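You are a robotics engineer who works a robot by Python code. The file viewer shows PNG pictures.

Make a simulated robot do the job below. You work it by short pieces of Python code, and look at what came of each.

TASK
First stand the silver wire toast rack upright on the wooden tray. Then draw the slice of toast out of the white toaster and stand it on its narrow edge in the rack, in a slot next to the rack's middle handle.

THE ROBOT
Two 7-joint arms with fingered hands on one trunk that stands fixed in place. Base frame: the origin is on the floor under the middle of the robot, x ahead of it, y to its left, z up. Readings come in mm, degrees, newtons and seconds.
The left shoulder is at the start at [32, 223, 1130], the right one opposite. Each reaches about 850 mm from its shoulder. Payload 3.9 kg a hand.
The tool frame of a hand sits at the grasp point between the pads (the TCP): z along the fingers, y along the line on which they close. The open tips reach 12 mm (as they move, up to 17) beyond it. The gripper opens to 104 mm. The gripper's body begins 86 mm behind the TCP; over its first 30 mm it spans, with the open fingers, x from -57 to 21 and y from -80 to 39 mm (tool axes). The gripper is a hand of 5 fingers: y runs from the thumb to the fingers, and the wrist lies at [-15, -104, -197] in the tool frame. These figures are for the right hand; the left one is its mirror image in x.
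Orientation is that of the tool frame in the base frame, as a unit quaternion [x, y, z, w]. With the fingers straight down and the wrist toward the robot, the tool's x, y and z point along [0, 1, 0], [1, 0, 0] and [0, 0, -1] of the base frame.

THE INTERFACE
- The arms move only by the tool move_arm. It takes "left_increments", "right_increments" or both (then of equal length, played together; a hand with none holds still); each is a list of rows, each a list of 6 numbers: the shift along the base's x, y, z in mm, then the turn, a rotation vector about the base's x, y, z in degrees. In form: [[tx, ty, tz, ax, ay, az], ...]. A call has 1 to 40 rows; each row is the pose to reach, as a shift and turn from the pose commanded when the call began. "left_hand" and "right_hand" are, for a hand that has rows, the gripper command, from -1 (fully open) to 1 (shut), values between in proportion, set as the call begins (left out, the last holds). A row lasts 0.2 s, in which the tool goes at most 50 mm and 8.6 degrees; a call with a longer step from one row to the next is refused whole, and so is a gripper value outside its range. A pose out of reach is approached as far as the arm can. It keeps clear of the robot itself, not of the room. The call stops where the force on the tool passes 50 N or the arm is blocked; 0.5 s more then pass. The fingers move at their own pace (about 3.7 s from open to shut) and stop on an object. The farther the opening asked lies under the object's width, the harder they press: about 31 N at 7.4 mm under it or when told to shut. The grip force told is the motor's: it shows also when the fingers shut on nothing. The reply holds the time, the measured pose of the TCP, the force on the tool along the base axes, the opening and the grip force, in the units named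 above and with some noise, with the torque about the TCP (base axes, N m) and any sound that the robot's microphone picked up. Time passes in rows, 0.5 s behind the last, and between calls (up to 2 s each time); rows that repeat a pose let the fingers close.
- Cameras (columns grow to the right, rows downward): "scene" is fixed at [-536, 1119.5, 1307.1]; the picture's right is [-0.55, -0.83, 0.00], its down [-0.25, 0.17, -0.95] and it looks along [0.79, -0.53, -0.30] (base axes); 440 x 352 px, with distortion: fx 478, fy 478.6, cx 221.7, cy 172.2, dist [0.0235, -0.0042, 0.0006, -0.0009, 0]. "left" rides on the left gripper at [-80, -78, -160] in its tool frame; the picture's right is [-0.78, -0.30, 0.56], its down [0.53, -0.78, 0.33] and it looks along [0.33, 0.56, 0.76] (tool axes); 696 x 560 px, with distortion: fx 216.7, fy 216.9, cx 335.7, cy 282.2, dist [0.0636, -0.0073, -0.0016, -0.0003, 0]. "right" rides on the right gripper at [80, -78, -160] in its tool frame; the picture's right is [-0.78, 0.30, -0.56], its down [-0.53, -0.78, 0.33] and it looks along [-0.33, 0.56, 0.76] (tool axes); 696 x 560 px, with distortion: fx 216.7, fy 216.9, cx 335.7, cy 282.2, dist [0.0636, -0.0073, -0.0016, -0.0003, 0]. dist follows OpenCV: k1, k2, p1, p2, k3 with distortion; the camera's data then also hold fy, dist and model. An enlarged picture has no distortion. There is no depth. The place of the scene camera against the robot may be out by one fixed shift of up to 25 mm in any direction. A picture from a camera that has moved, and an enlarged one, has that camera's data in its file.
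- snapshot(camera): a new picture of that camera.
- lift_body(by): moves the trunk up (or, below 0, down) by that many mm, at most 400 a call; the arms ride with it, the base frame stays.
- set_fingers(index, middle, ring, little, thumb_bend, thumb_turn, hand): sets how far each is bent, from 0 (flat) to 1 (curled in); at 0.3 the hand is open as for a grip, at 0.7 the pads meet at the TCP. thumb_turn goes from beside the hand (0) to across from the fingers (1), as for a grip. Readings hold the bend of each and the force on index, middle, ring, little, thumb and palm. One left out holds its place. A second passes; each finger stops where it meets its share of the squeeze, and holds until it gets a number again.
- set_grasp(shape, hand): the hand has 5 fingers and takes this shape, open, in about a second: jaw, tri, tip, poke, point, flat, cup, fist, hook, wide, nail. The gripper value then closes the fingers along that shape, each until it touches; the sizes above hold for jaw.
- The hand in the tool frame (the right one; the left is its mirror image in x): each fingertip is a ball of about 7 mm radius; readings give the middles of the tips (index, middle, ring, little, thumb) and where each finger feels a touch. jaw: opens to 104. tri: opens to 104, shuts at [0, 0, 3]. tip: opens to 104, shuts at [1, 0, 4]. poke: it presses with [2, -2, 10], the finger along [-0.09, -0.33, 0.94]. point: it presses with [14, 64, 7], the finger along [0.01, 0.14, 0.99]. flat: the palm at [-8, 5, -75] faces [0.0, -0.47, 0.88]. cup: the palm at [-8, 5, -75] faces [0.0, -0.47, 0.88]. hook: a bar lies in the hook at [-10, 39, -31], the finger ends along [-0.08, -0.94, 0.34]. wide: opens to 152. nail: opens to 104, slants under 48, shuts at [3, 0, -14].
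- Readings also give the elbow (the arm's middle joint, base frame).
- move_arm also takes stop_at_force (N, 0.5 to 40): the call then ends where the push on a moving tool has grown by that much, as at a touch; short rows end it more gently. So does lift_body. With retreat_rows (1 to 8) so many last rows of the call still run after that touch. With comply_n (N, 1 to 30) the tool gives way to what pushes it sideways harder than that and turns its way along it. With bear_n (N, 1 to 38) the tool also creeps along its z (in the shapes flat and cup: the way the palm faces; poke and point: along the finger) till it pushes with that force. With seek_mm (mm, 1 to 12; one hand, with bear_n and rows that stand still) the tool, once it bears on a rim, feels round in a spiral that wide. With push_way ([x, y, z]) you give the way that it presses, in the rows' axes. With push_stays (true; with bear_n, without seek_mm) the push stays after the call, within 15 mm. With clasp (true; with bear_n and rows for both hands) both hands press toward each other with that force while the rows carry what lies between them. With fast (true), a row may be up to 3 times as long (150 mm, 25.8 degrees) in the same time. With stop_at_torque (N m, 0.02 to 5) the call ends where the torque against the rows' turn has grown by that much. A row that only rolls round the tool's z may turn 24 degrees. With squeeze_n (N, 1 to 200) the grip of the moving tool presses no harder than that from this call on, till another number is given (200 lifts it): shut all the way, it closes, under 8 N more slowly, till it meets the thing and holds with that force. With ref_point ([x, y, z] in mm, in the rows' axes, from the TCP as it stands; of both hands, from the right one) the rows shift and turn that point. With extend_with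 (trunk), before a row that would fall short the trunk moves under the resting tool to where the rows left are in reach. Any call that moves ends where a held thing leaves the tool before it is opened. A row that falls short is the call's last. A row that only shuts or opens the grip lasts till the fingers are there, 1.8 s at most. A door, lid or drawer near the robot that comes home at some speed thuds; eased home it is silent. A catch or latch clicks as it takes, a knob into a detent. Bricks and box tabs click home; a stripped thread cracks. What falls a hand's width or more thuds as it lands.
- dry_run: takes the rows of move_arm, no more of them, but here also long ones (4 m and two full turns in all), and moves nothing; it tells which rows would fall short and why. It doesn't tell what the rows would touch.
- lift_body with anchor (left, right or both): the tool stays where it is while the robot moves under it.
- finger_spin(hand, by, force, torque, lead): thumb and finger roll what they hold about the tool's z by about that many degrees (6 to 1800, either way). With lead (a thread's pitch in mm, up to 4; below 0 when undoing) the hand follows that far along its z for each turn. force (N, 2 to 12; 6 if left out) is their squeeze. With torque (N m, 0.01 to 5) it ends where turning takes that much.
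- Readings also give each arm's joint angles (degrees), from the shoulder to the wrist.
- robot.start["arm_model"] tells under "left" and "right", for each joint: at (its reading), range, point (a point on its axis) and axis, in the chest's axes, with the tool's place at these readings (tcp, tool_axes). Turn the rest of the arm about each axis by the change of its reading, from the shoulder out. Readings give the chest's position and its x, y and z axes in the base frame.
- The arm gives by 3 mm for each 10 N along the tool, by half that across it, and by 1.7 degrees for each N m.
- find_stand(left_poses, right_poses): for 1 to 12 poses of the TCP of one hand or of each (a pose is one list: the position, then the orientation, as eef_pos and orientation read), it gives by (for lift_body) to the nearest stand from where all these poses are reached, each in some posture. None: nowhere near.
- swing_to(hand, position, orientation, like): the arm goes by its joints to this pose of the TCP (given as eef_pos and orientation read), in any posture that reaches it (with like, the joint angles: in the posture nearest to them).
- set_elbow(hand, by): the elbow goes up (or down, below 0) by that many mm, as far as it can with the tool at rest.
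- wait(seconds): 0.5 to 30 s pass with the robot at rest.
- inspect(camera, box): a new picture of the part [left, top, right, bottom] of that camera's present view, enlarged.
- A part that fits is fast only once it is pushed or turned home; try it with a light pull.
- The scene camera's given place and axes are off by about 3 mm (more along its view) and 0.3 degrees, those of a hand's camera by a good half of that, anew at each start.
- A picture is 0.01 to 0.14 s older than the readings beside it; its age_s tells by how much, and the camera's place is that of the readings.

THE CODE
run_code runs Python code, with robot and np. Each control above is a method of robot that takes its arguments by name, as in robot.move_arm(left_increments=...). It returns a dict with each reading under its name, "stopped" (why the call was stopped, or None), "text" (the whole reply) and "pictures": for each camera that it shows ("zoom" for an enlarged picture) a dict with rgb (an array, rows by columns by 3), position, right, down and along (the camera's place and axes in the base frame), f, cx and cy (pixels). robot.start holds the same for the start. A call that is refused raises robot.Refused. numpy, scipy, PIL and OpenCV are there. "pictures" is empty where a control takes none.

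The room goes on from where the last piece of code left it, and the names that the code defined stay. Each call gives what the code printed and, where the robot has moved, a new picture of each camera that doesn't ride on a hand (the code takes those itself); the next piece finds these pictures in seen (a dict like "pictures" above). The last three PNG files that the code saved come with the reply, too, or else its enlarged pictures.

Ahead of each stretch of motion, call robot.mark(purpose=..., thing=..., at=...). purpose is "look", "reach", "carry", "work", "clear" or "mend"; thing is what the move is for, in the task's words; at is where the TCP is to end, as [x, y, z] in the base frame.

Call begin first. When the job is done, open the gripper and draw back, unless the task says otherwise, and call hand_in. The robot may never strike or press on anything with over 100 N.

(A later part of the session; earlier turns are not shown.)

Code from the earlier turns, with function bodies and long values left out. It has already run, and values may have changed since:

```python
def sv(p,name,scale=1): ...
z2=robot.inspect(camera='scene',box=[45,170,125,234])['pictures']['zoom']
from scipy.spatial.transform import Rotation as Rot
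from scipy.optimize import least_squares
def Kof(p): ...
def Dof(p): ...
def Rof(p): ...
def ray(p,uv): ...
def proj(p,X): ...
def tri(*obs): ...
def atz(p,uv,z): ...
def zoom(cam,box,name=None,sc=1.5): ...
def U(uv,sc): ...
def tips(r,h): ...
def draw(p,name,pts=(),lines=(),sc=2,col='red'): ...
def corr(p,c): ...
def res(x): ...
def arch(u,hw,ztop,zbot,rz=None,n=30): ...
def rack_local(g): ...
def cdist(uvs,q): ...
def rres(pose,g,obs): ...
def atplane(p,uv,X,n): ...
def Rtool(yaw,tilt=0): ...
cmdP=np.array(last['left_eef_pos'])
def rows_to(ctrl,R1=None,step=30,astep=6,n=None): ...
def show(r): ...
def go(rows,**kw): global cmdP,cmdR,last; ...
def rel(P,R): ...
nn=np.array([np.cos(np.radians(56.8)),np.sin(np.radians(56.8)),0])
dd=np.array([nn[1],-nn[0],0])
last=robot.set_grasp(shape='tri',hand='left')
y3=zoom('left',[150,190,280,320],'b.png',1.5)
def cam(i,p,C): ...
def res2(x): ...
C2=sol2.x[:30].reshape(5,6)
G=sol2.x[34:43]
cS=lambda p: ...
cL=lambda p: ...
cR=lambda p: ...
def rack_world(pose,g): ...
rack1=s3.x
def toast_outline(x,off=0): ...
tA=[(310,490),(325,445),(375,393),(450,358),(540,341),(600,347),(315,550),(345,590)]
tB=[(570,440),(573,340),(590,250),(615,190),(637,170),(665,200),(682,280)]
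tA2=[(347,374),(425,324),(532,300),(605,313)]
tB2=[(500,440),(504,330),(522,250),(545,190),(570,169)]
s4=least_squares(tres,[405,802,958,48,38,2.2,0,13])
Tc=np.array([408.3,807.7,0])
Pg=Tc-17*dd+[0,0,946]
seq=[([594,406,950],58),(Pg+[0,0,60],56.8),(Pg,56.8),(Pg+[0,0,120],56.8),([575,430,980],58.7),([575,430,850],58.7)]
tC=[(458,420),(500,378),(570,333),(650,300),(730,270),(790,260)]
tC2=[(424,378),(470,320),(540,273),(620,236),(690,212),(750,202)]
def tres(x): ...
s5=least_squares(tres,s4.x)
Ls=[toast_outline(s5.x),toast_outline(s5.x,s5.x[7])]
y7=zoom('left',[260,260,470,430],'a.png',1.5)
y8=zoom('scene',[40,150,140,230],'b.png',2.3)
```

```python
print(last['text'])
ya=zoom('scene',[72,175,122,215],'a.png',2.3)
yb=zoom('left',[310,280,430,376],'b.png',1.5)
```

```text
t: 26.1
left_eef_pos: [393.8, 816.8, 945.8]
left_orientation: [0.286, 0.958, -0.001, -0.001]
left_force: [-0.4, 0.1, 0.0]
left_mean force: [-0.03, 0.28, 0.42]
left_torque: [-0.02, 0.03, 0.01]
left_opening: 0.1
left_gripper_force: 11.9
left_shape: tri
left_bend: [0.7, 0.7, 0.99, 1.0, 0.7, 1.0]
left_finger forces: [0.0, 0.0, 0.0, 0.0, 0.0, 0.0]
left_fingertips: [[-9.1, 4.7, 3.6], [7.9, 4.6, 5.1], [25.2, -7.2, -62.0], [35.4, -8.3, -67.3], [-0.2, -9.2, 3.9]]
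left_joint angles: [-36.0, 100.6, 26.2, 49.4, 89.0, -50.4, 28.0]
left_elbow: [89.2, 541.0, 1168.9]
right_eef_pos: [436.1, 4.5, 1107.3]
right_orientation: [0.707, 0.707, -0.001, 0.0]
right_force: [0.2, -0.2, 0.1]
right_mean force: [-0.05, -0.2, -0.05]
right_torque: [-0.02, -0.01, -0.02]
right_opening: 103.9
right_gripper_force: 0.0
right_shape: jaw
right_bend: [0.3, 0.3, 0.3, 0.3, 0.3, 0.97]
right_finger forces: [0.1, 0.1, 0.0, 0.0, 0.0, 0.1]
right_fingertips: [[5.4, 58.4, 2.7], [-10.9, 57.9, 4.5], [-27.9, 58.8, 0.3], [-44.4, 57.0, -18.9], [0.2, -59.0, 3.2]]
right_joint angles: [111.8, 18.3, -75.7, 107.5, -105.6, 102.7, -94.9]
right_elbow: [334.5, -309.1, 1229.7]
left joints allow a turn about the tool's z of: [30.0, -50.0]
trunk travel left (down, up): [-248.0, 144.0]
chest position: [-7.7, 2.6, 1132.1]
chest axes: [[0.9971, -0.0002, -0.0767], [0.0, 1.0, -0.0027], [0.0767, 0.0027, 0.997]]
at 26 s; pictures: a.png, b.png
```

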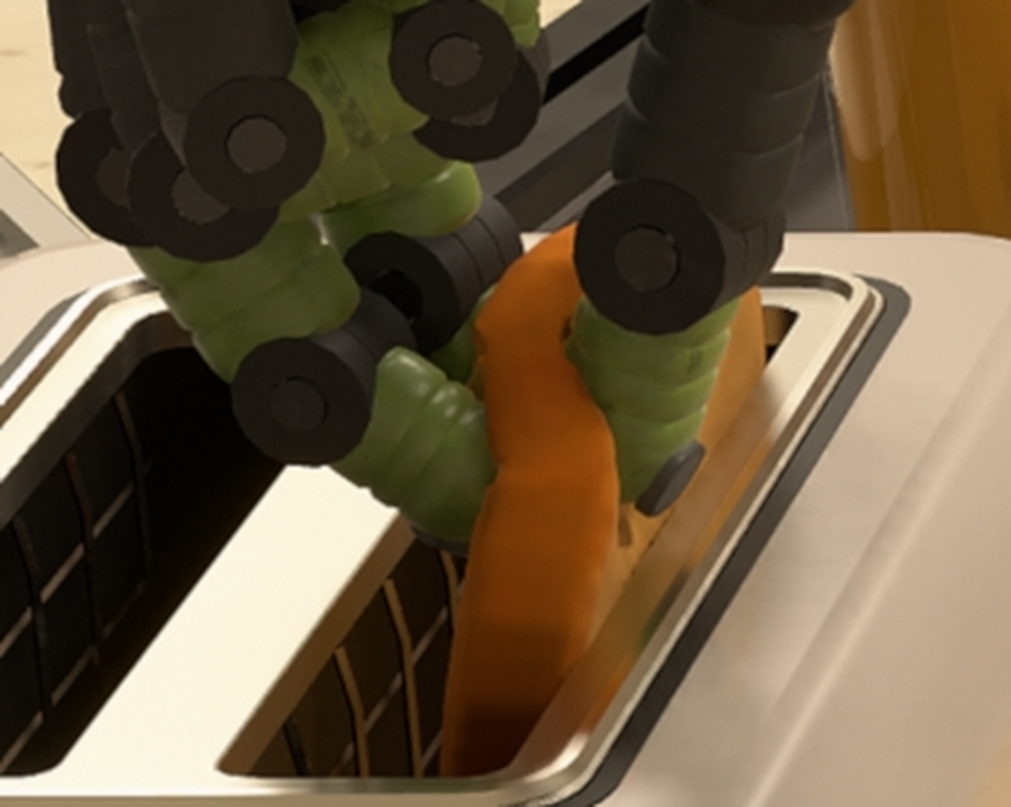

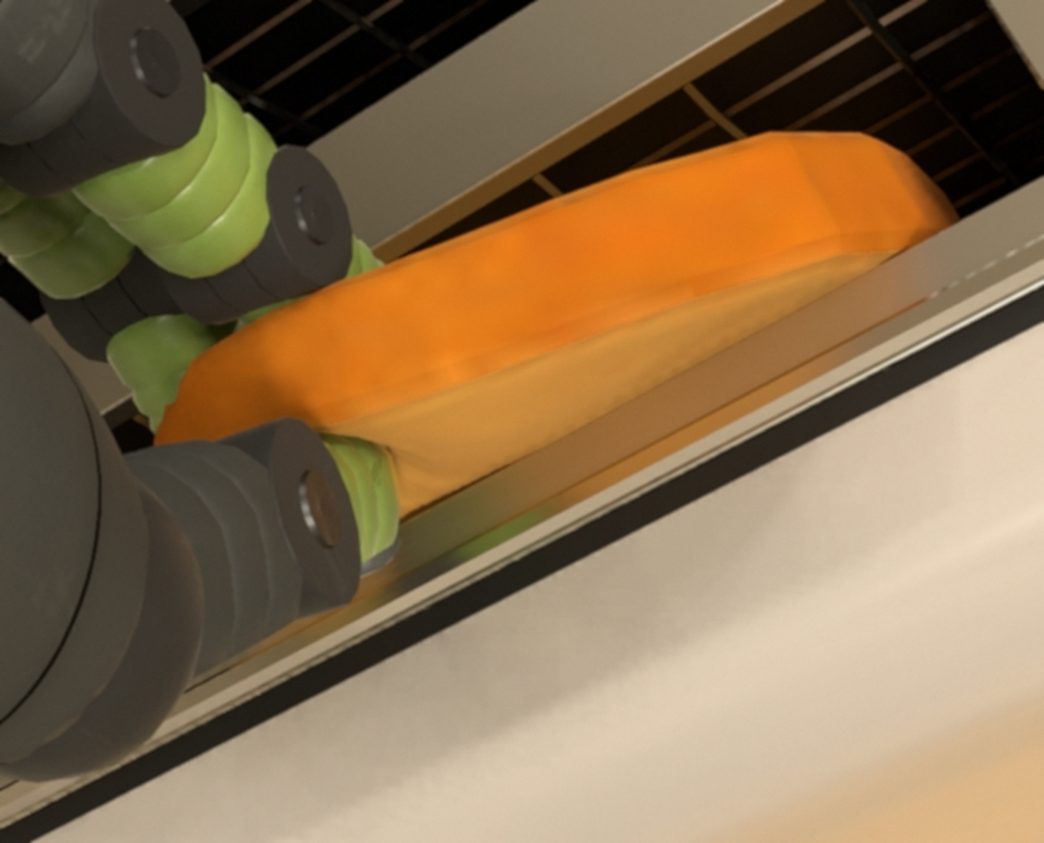

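```python
robot.mark(purpose='mend',thing='slice of toast',at=list(map(float,cmdP)))
go([[0]*6],left_hand=1-2*6.5/104)
ya=zoom('scene',[72,175,122,215],'a.png',2.3)
yb=zoom('left',[310,280,430,376],'b.png',1.5)
```

```text
stopped None
t 27.1
left_eef_pos [393.7, 816.8, 945.6]
left_orientation [0.285, 0.959, 0.0, -0.002]
left_force [-0.9, -0.1, 1.5]
left_mean force [-0.06, -0.03, 0.16]
left_torque [0.0, -0.01, 0.01]
left_opening 7.2
left_gripper_force 0.0
left_shape tri
left_bend [0.67, 0.67, 0.96, 0.96, 0.67, 1.0]
left_finger forces [0.1, 0.0, 0.0, 0.1, 0.0, 0.0]
left_fingertips [[-8.9, 11.0, 4.6], [7.9, 11.1, 3.7], [23.7, -6.8, -56.5], [36.3, -9.0, -62.1], [-0.2, -11.8, 3.0]]
left_joint angles [-36.0, 100.6, 26.2, 49.4, 89.0, -50.4, 28.0]
left_elbow [89.2, 541.0, 1168.9]
left joints allow a turn about the tool's z of [30.0, -50.0]
at 27 s; pictures: scene, a.png, b.png
```

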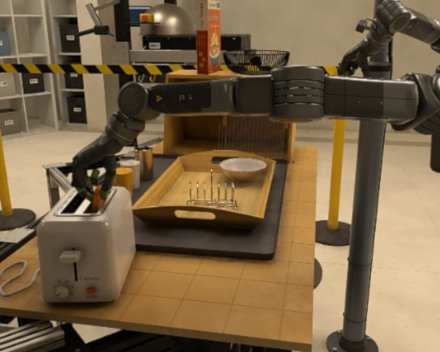

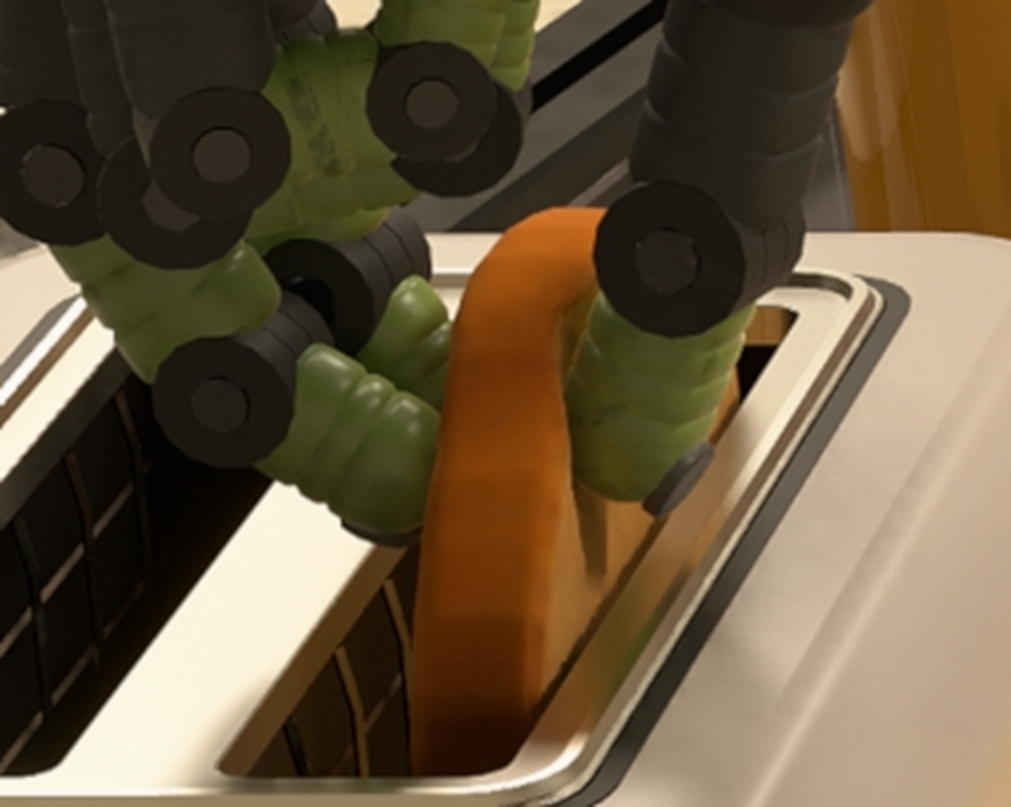

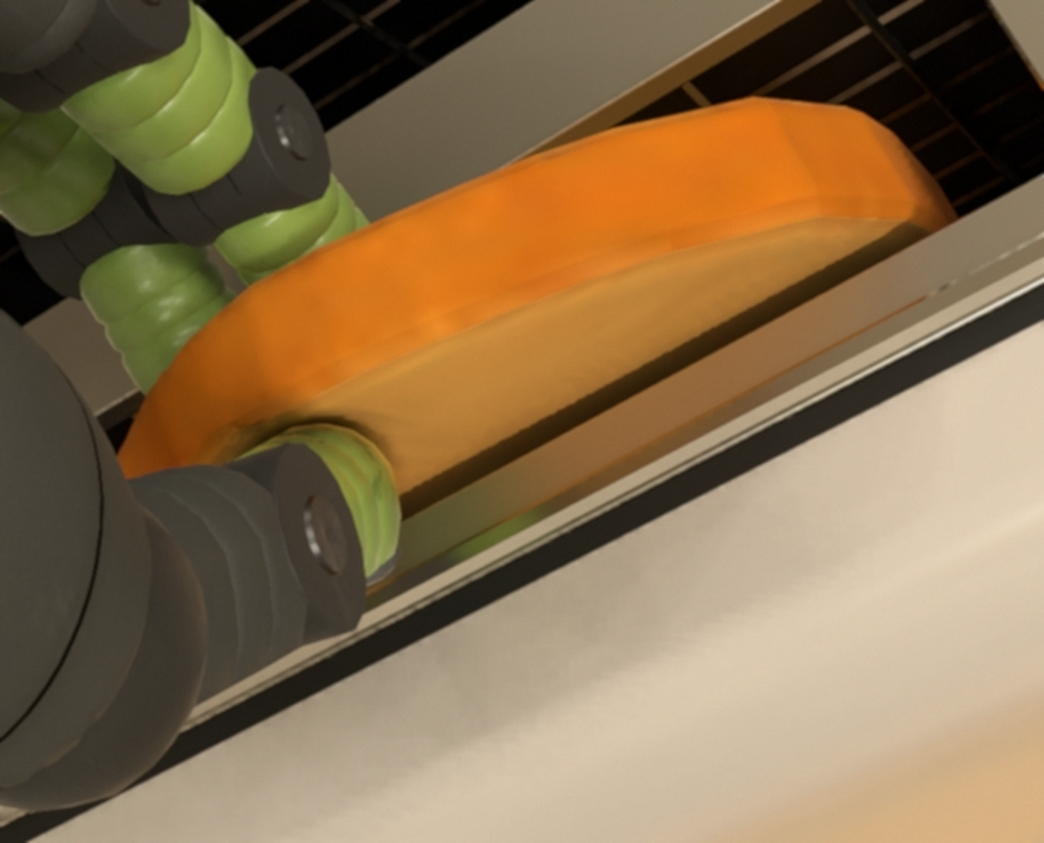

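```python
robot.mark(purpose='work',thing='slice of toast',at=list(map(float,cmdP+[0,0,110])))
go(rows_to([cmdP+[0,0,40]],step=11))
y8=zoom('scene',[50,150,140,222],'a.png',2.3)
yb=zoom('left',[310,280,430,376],'b.png',1.5)
```

```text
stopped None
t 28.8
left_eef_pos [393.5, 815.1, 985.6]
left_orientation [0.285, 0.959, 0.0, -0.002]
left_force [0.4, 0.2, -0.6]
left_torque [0.02, -0.02, -0.01]
left_opening 6.2
left_gripper_force 0.0
left_shape tri
left_bend [0.67, 0.68, 0.95, 0.96, 0.67, 1.0]
left_finger forces [0.0, 0.1, 0.0, 0.0, 0.0, 0.0]
left_fingertips [[-8.9, 11.0, 4.6], [8.0, 10.7, 3.8], [23.7, -6.8, -56.5], [36.3, -9.0, -62.1], [-0.3, -11.5, 2.7]]
left_joint angles [-29.8, 101.4, 26.8, 48.7, 86.7, -56.3, 26.1]
left_elbow [86.2, 541.4, 1181.6]
left joints allow a turn about the tool's z of [30.0, -50.0]
at 29 s; pictures: scene, a.png, b.png
```

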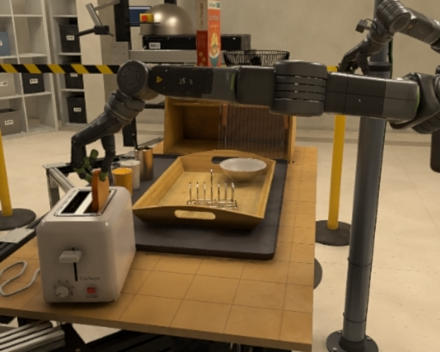

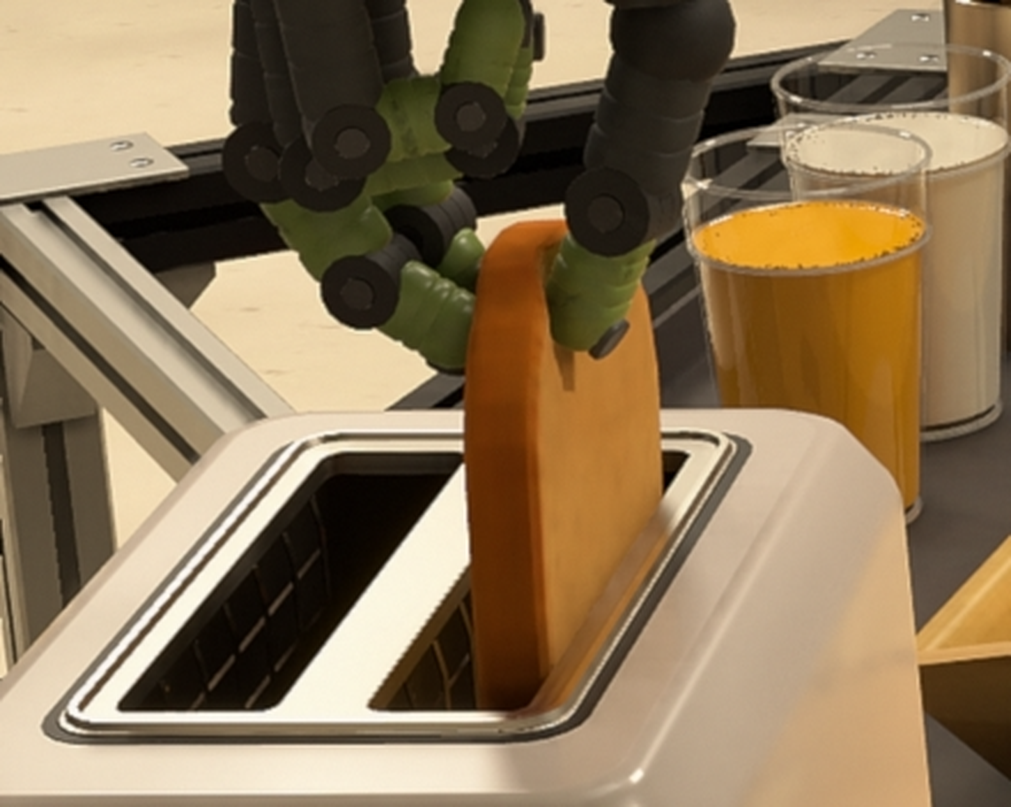

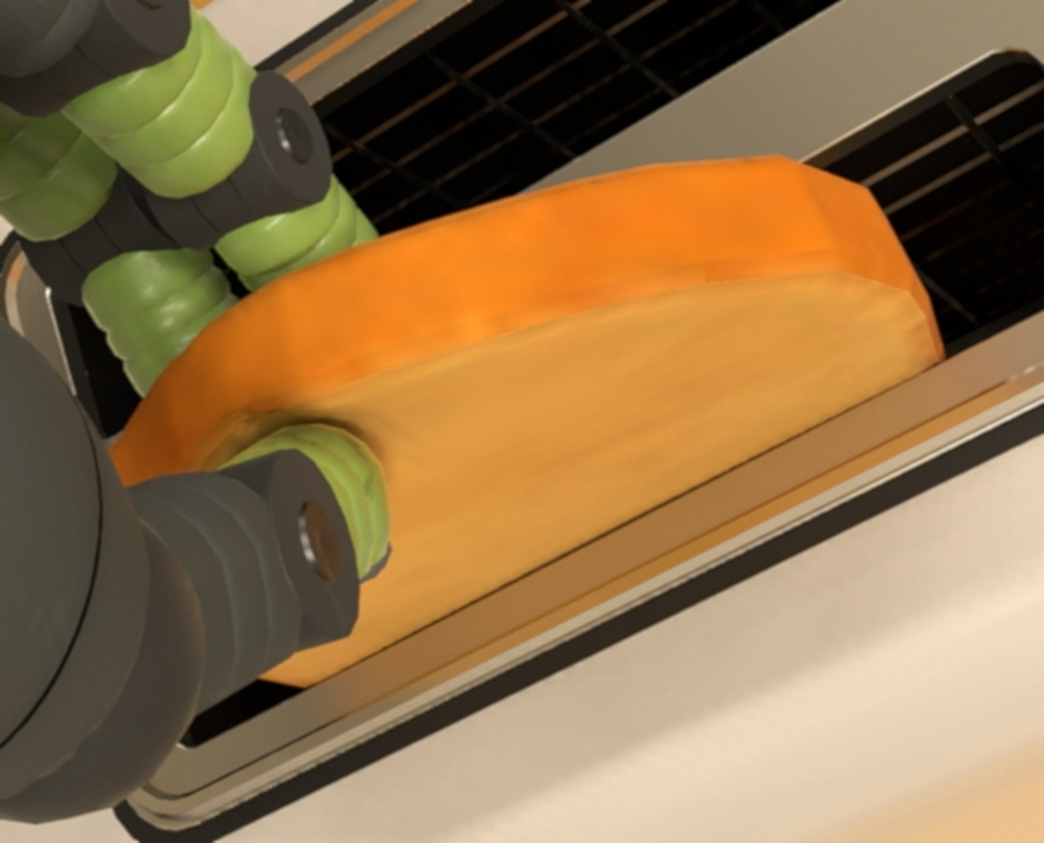

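```python
go(rows_to([cmdP+4*nn+[0,0,15],cmdP+4*nn+[0,0,65]],step=16))
y8=zoom('scene',[45,128,155,216],'a.png',2.3)
yb=zoom('left',[310,280,460,400],'b.png',1.5)
```

```text
stopped None
t 31.0
left_eef_pos [396.9, 819.4, 1052.0]
left_orientation [0.286, 0.958, -0.001, -0.001]
left_force [-0.1, -0.3, -0.1]
left_torque [0.0, -0.02, -0.04]
left_opening 6.6
left_gripper_force 0.0
left_shape tri
left_bend [0.68, 0.67, 0.95, 0.96, 0.68, 1.0]
left_finger forces [0.0, 0.0, 0.1, 0.1, 0.1, 0.0]
left_fingertips [[-8.6, 9.2, 3.1], [8.2, 10.4, 3.3], [23.7, -6.8, -56.5], [36.3, -9.0, -62.1], [-0.3, -11.5, 2.7]]
left_joint angles [-30.0, 107.7, 29.4, 40.2, 92.3, -61.8, 19.6]
left_elbow [107.3, 532.3, 1209.9]
left joints allow a turn about the tool's z of [30.0, -50.0]
at 31 s; pictures: scene, a.png, b.png
```

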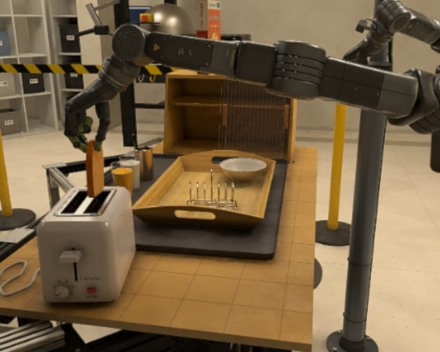

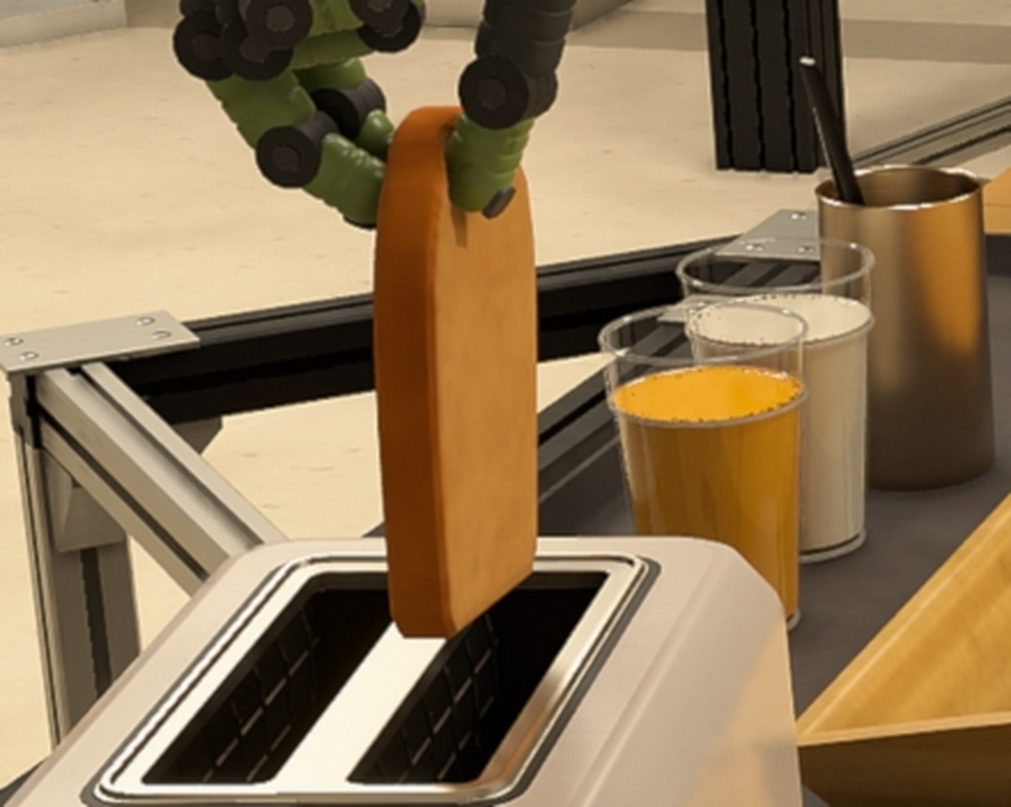

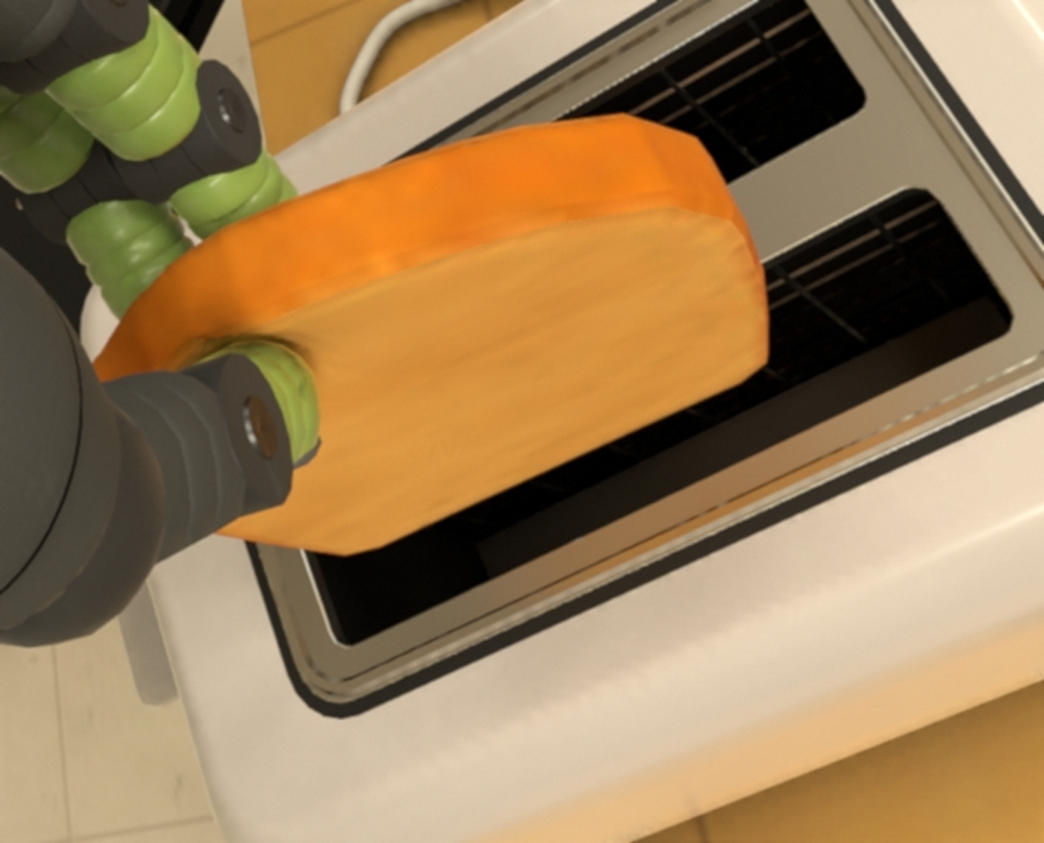

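```python
def toast_local(sh,off):
    a,b,n,H,ab,c=sh; t=np.linspace(0,np.pi,60)
    u=a*np.sign(np.cos(t))*np.abs(np.cos(t))**(2/n); v=b*np.abs(np.sin(t))**(2/n)-b+H
    u=np.r_[0,ab-c,ab,u,-ab,-ab+c,0]; v=np.r_[0,0,c,v,c,0,0]
    return np.c_[np.full(len(u),off),u,v]   # x normal, y along the edge, z up; origin: middle of the bottom edge
def Rpose(p): return Rot.from_euler('z',p[3],degrees=True)*Rot.from_euler('yx',p[4:6],degrees=True)
def toast_world(pose,sh,off): return Rpose(pose).apply(toast_local(sh,off))+np.array(pose[:3])
def tfit(pose,sh,th,obs):
    r=[]
    for p,L,sc,side in obs:
        W=toast_world(pose,sh,side*th/2); uv=proj(p,W); dep=np.linalg.norm(W.mean(0)-p['position'])
        r+=[cdist(uv,np.array(U(q,sc)))/p['f']*dep for q in L]
    return np.array(r)
hN=[(300,310),(420,265),(540,228),(670,208),(730,222),(760,275),(768,350),(745,381),(560,464),(385,546),(345,555),(230,537)]; hF=[(140,298),(200,245),(330,187),(480,136),(620,114),(697,138)]
ob=[(cL(yb),hN,1.5,-1),(cL(yb),hF,1.5,1),(cS(y8),[(436,290),(441,450),(449,600),(450,636),(490,608),(530,574),(537,500),(536,300),(527,190)],2.3,-1),(cS(y8),[(374,290),(381,450),(391,605),(403,634),(388,160),(415,109)],2.3,1)]
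s6=least_squares(lambda x:np.r_[tfit(x[:6],x[6:12],x[12],ob),(x[6]-46)/1,(x[7]-37)/3,(x[8]-1.9)/.1,(x[11]-5)/2],[405,812,948,55,0,0,46,37,1.9,115,44,5,13.7])
print(s6.x,np.sqrt(np.mean(s6.fun**2)))
SH=s6.x[6:12];TH=s6.x[12]
Ls=[toast_world(s6.x[:6],SH,o*TH/2) for o in (-1,1)]
draw(cL(yb),'a.png',lines=Ls,sc=1.5); draw(cS(y8),'b.png',tips(last,'left'),Ls,sc=2.3)
Rh=Rot.from_quat(last['left_orientation']); Ph=np.array(last['left_eef_pos'])
tin=Rh.inv().apply(s6.x[:3]-Ph); Rin=Rh.inv()*Rpose(s6.x); print(tin)
print('tips in toast frame',Rpose(s6.x).inv().apply(tips(last,'left')-s6.x[:3]))
```

```text
[397.69 817.58 946.82  56.58  -1.15   7.77  45.89  39.74   1.87 117.16  40.29   4.15  12.91] 0.5621357159257802
[ -1.8   -0.83 105.18]
tips in toast frame [[ 12.35   6.95 101.81]
 [ 13.45  23.58  99.34]
 [ -2.5   46.9  156.9 ]
 [ -4.64  60.13 160.82]
 [ -8.38  15.18 101.57]]
at 31 s; pictures: a.png, b.png
```

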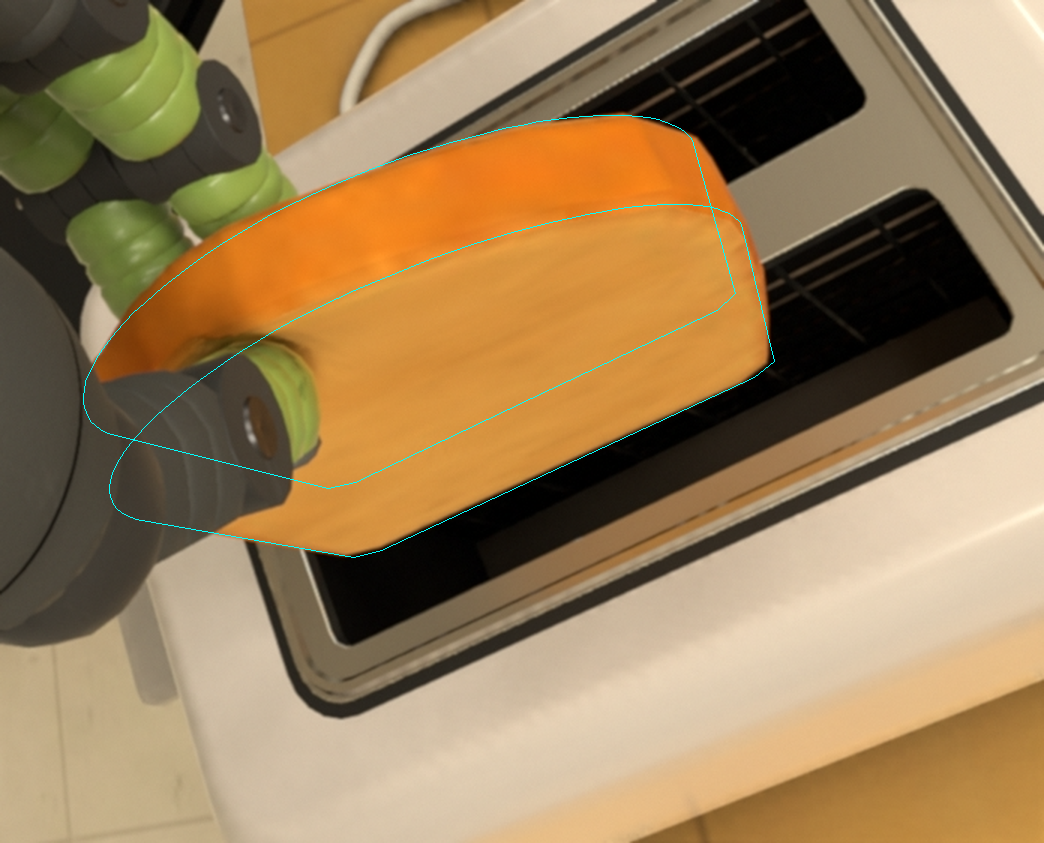

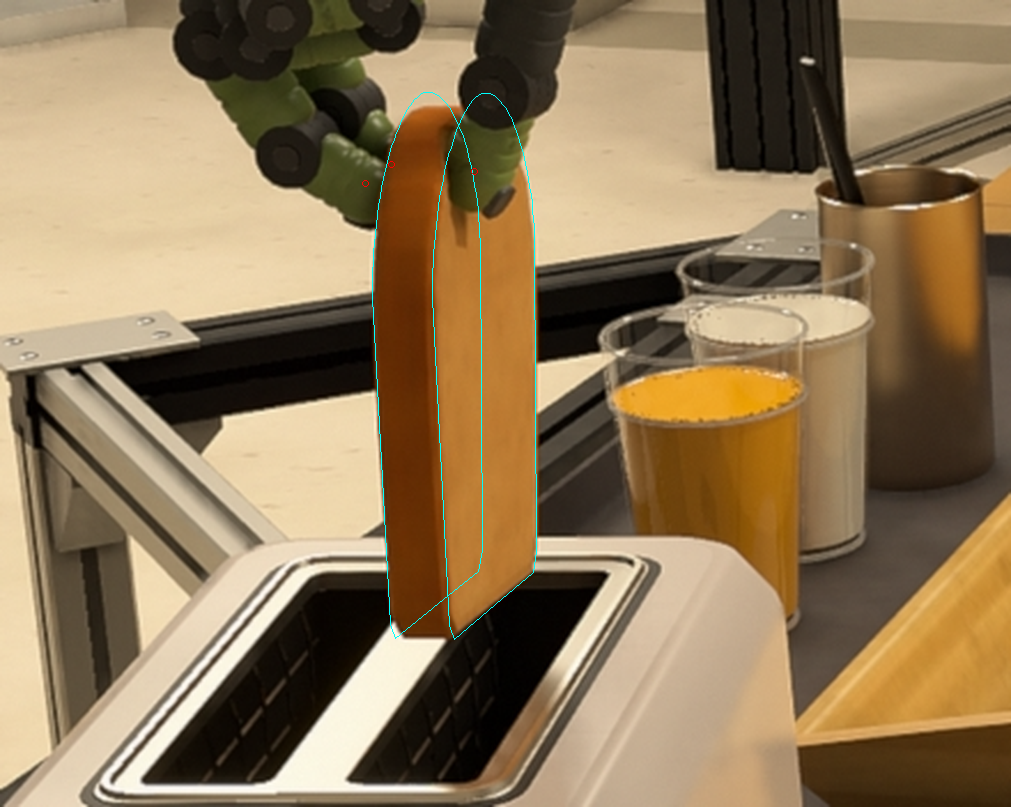

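```python
Rr=Rot.from_euler('z',rack1[3],degrees=True)
def RW(v): return Rr.apply(v)+rack1[:3]
def WR(X): return Rr.inv().apply(np.array(X)-rack1[:3])
R2=Rtool(58.8,-12)
Ppre=RW([22,26,200]); Pfin=RW([12,27,115])
print(Ppre,Pfin)
rows=rows_to([cmdP+[15,-30,14],[500,620,1068],RW([35,30,270]),Ppre],R2,step=34)
d1=robot.dry_run(left_increments=rows+[rel(Pfin,R2)])['text']; print(len(rows),d1)
if d1.startswith('every row'):
    robot.mark(purpose='carry',thing='slice of toast',at=list(map(float,Pfin)))
    go(rows)
    y8=zoom('scene',[150,118,265,210],'a.png',2.3)
    yb=zoom('left',[310,280,490,424],'b.png',1.5)
```

```text
[582.75 438.88 961.04] [576.7  430.86 876.04]
21 every row is in reach
left fingertips at the last pose, as now bent (base frame): [[589.0, 434.0, 875.0], [576.0, 443.0, 872.0], [543.0, 442.0, 927.0], [531.0, 447.0, 931.0], [571.0, 420.0, 874.0]]
stopped None
t 36.1
left_eef_pos [581.5, 437.8, 963.0]
left_orientation [0.267, 0.958, -0.03, 0.096]
left_force [-0.7, -0.4, -0.2]
left_torque [-0.01, -0.04, 0.0]
left_opening 6.8
left_gripper_force 0.2
left_shape tri
left_bend [0.67, 0.68, 0.95, 0.96, 0.67, 1.0]
left_finger forces [0.0, 0.1, 0.1, 0.0, 0.0, 0.0]
left_fingertips [[-8.6, 9.2, 3.1], [8.1, 10.4, 3.7], [23.7, -6.8, -56.5], [36.3, -9.0, -62.1], [-0.3, -11.5, 2.7]]
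left_joint angles [-45.1, 130.6, 32.3, 90.1, 75.1, -58.1, 105.0]
left_elbow [209.9, 466.0, 1259.0]
left joints allow a turn about the tool's z of [50.0, -70.0]
at 37 s; pictures: scene, a.png, b.png
```

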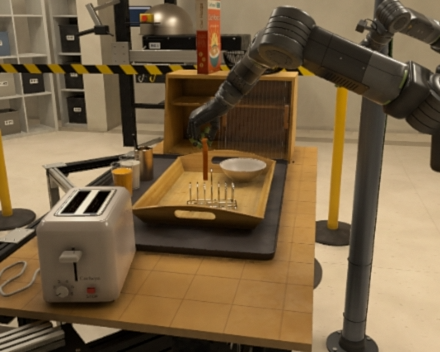

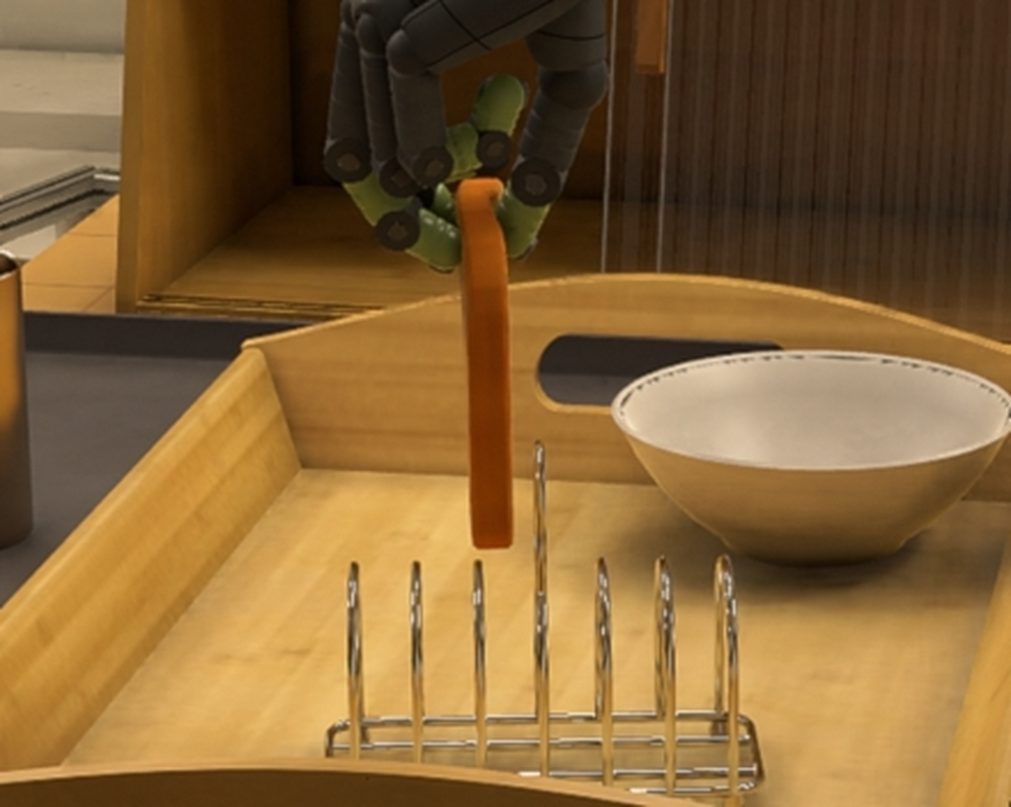

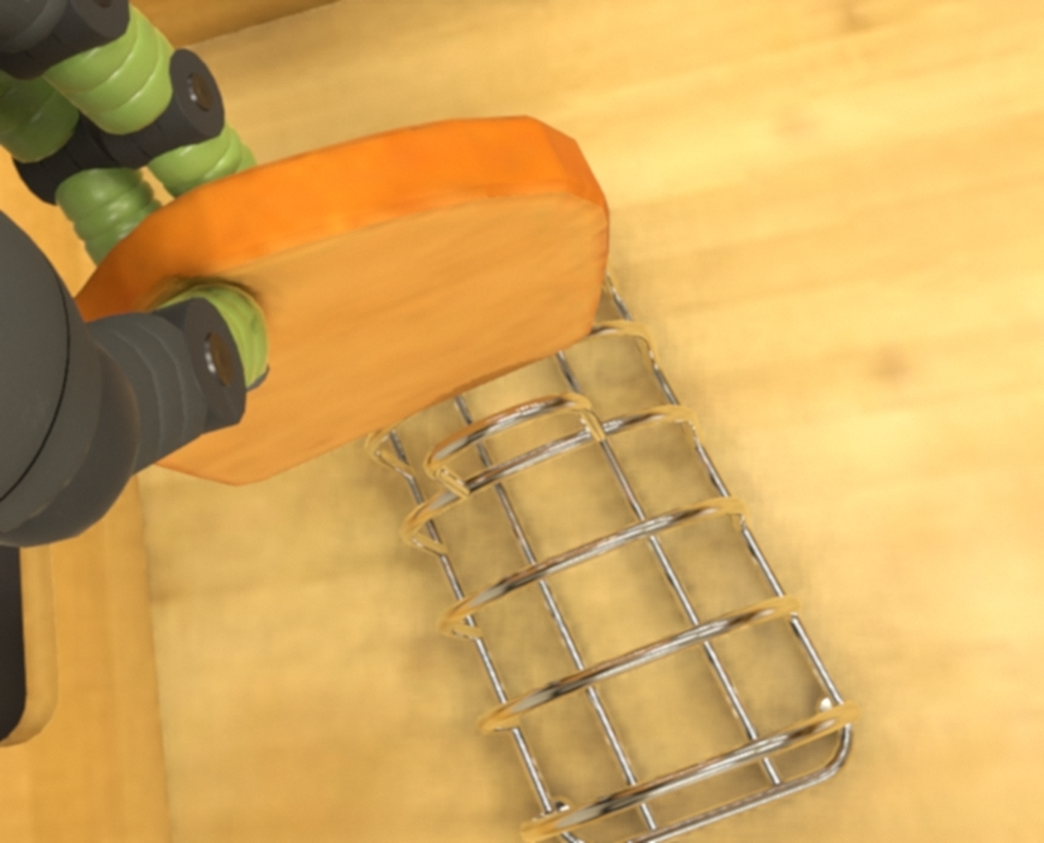

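```python
hN=[(250,263),(350,231),(450,203),(560,193),(603,212),(605,280),(593,325),(570,346),(420,412),(270,476),(240,485),(165,466)]; hF=[(105,258),(165,205),(270,165),(400,128),(527,116),(574,139)]
sN=[(508,290),(512,400),(513,520),(511,548),(501,181)]; sF=[(463,280),(469,400),(471,520),(476,548),(462,181)]
ob=[(cL(yb),hN,1.5,-1),(cL(yb),hF,1.5,1),(cS(y8),sN,2.3,-1),(cS(y8),sF,2.3,1)]
s7=least_squares(lambda x:np.r_[tfit(x[:6],x[6:12],x[12],ob),(x[6]-46)/1,(x[7]-37)/3,(x[8]-1.9)/.1,(x[11]-5)/2,(x[9]-115)/2],np.r_[RW([18,10,95]),58,0,0,SH,TH])
print(s7.x,np.sqrt(np.mean(s7.fun**2)))
print('bottom mid',WR(s7.x[:3]),'corners',WR(Rpose(s7.x).apply([[0,36,0],[0,-36,0],[0,0,114]])+s7.x[:3]))
print('tips',WR(tips(last,'left')))
draw(cL(yb),'a.png',lines=[toast_world(s7.x[:6],s7.x[6:12],o*TH/2) for o in (-1,1)]+list(rack_world(rack1,G).values()),sc=1.5)
ya=zoom('scene',[170,140,245,200],'b.png',2.3)
```

```text
[589.6  428.58 860.96  59.15   0.05   1.38  46.88  40.08   1.84 113.98  38.9    5.2   13.  ] 0.8008614852103049
bottom mid [16.75 14.79 99.92] corners [[ 16.46  50.78 100.79]
 [ 17.04 -21.19  99.05]
 [ 16.87  12.04 213.89]]
tips [[ 29.64  17.48 200.58]
 [ 30.77  33.73 196.65]
 [ 13.86  61.02 252.61]
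 [ 11.65  74.48 255.59]
 [  8.91  25.65 199.44]]
at 37 s; pictures: a.png, b.png
```

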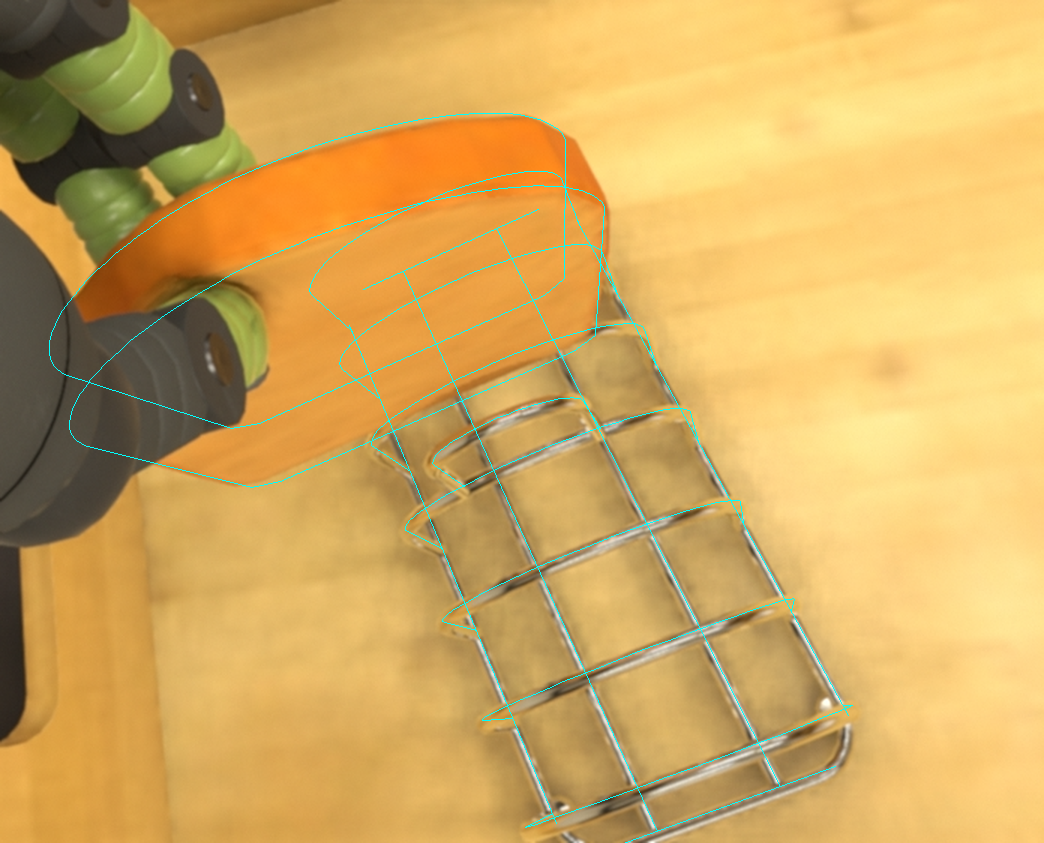

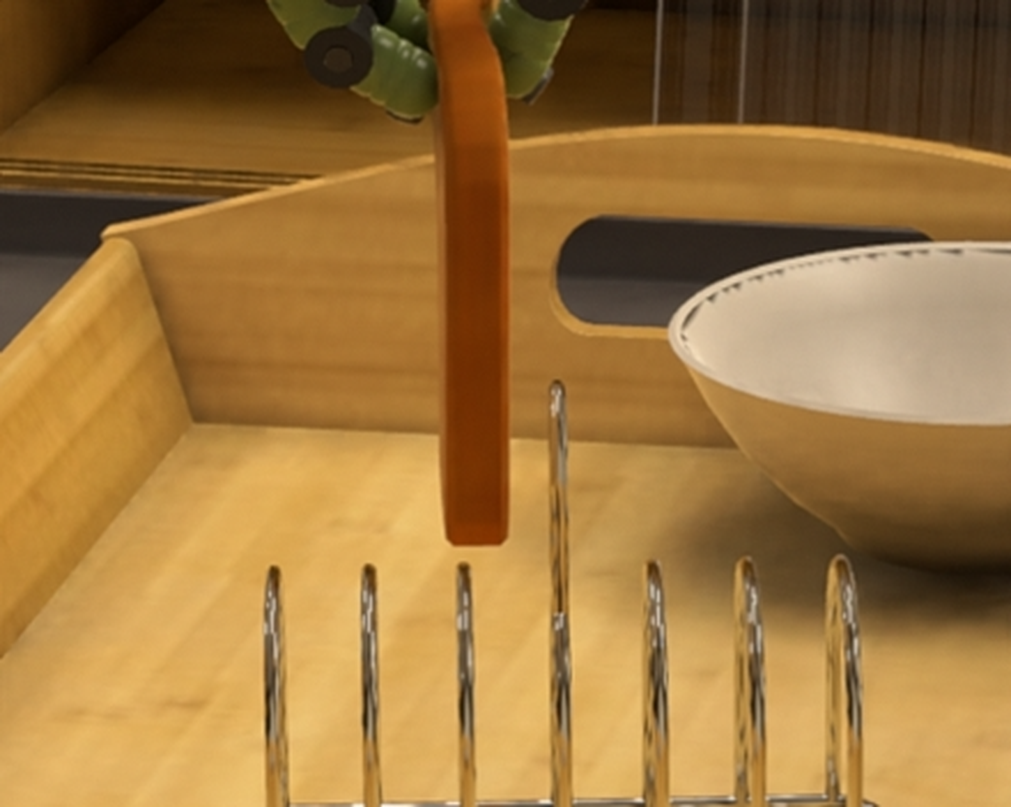

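```python
rows=rows_to([cmdP+Rr.apply([-7.2,0.5,-4]),cmdP+Rr.apply([-7.2,0.5,-16]),cmdP+Rr.apply([-7.2,0.5,-34])],Rtool(58.7,-16),step=9)
d1=robot.dry_run(left_increments=rows+[rel(cmdP+Rr.apply([-7.2,0.5,-90]),Rtool(58.7,-21))])['text']; print(d1)
if d1.startswith('every row'):
    go(rows)
    y8=zoom('scene',[160,130,255,206],'a.png',2.3)
    yb=zoom('left',[310,280,490,424],'b.png',1.5)
    print('tips',WR(tips(last,'left')))
```

```text
every row is in reach
left fingertips at the last pose, as now bent (base frame): [[592.0, 436.0, 872.0], [578.0, 443.0, 866.0], [538.0, 448.0, 916.0], [526.0, 453.0, 917.0], [573.0, 422.0, 870.0]]
stopped None
t 38.4
left_eef_pos [579.0, 430.6, 929.2]
left_orientation [0.265, 0.955, -0.04, 0.13]
left_force [0.4, -0.1, -0.2]
left_torque [-0.02, 0.03, 0.04]
left_opening 5.7
left_gripper_force 0.0
left_shape tri
left_bend [0.67, 0.67, 0.95, 0.96, 0.68, 1.0]
left_finger forces [0.0, 0.1, 0.1, 0.0, 0.1, 0.1]
left_fingertips [[-8.6, 9.2, 3.1], [8.1, 10.4, 3.7], [23.7, -6.8, -56.5], [36.3, -9.0, -62.1], [-0.3, -11.5, 2.7]]
left_joint angles [-47.8, 128.4, 31.4, 94.0, 67.7, -53.5, 114.0]
left_elbow [210.7, 476.1, 1248.9]
left joints allow a turn about the tool's z of [50.0, -80.0]
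tips [[ 22.2   15.82 167.42]
 [ 23.3   31.75 162.34]
 [  6.38  62.91 216.24]
 [  4.13  76.55 218.25]
 [  1.46  23.84 165.72]]
at 38 s; pictures: scene, a.png, b.png
```

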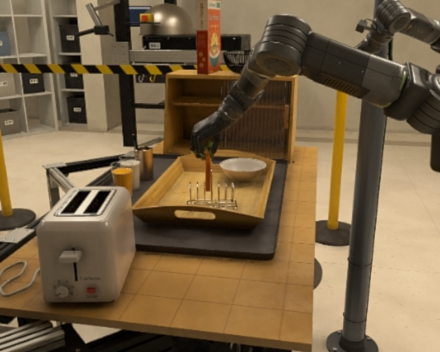

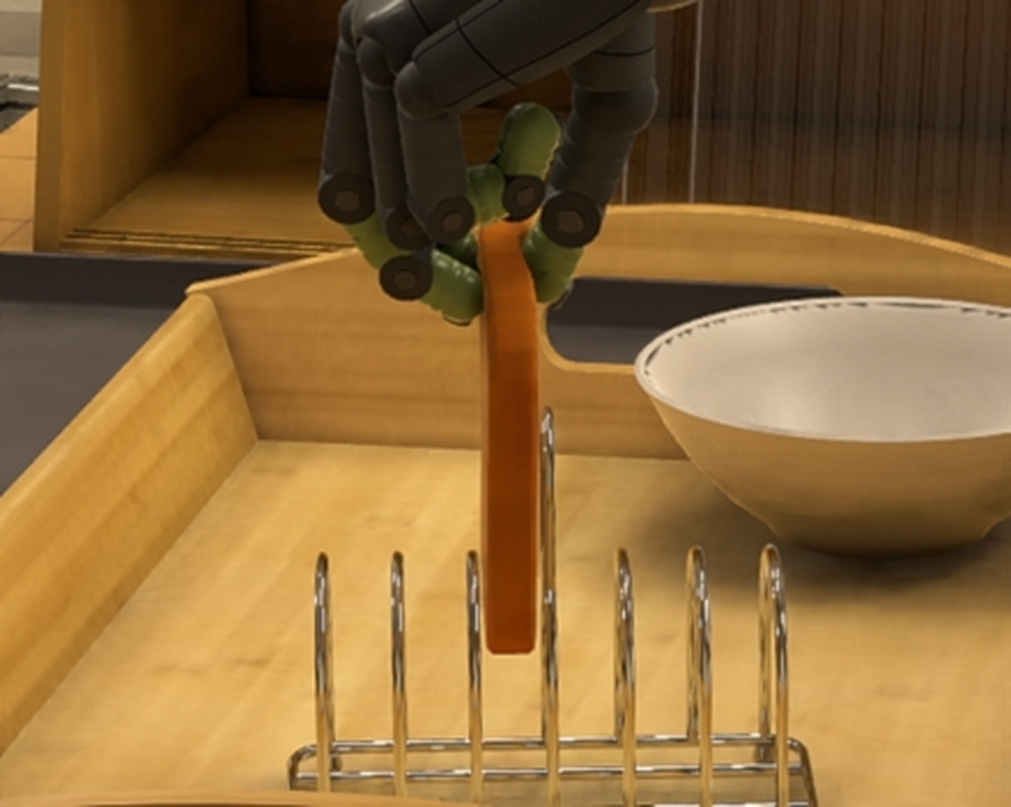

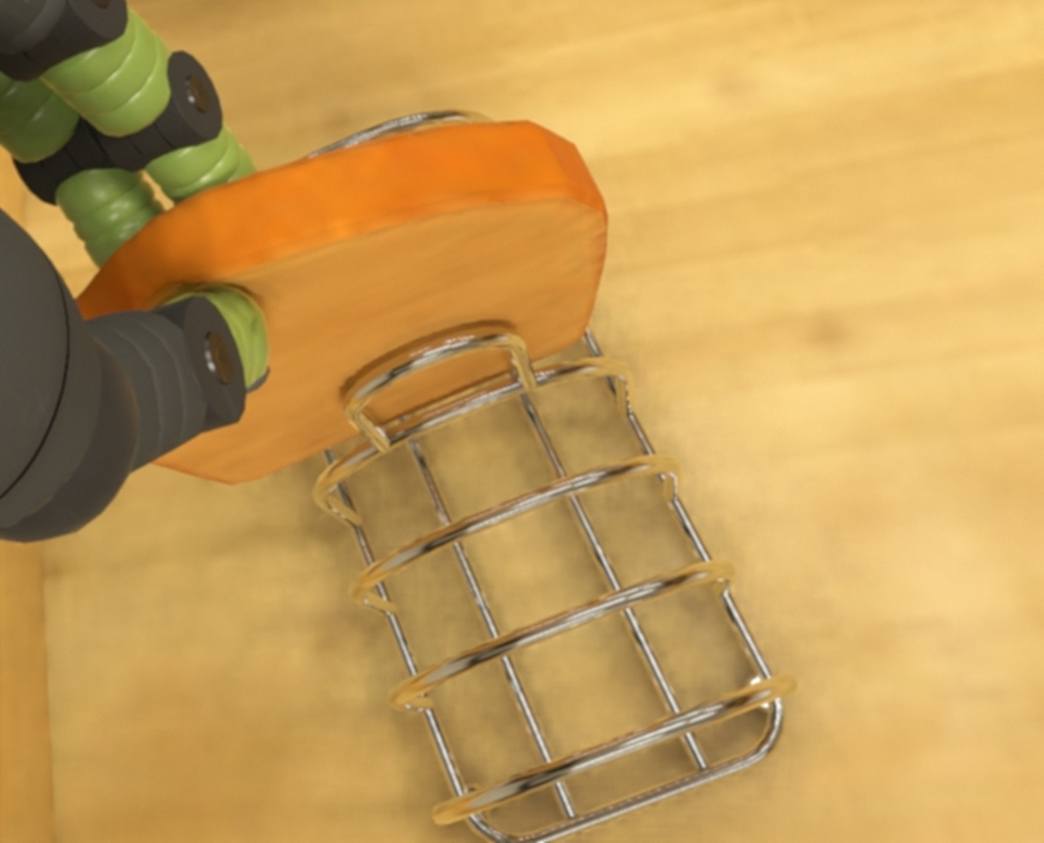

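```python
rows=rows_to([cmdP+Rr.apply([0.4,3.5,-25]),cmdP+Rr.apply([0.4,3.5,-54])],Rtool(58.7,-21),step=9)
go(rows,stop_at_force=4)
y8=zoom('scene',[160,145,255,221],'a.png',2.3)
yb=zoom('left',[310,280,490,424],'b.png',1.5)
print('tips',WR(tips(last,'left')))
```

```text
stopped None
t 41.4
left_eef_pos [574.5, 433.3, 874.1]
left_orientation [0.264, 0.947, -0.05, 0.174]
left_force [-0.5, 0.2, -0.5]
left_torque [-0.01, -0.03, 0.0]
left_opening 7.3
left_gripper_force 0.1
left_shape tri
left_bend [0.68, 0.68, 0.95, 0.96, 0.68, 1.0]
left_finger forces [0.0, 0.0, 0.1, 0.1, 0.0, 0.0]
left_fingertips [[-8.2, 9.5, 3.4], [8.1, 10.4, 3.7], [23.7, -6.8, -56.5], [36.3, -9.0, -62.1], [-0.3, -11.5, 2.7]]
left_joint angles [-54.9, 125.3, 31.1, 95.7, 54.5, -46.8, 126.5]
left_elbow [207.2, 487.1, 1214.8]
left joints allow a turn about the tool's z of [120.0, -80.0]
tips [[ 22.46  21.3  112.77]
 [ 23.31  36.42 106.69]
 [  6.17  72.41 157.43]
 [  3.94  86.17 158.18]
 [  1.44  28.88 110.67]]
at 41 s; pictures: scene, a.png, b.png
```

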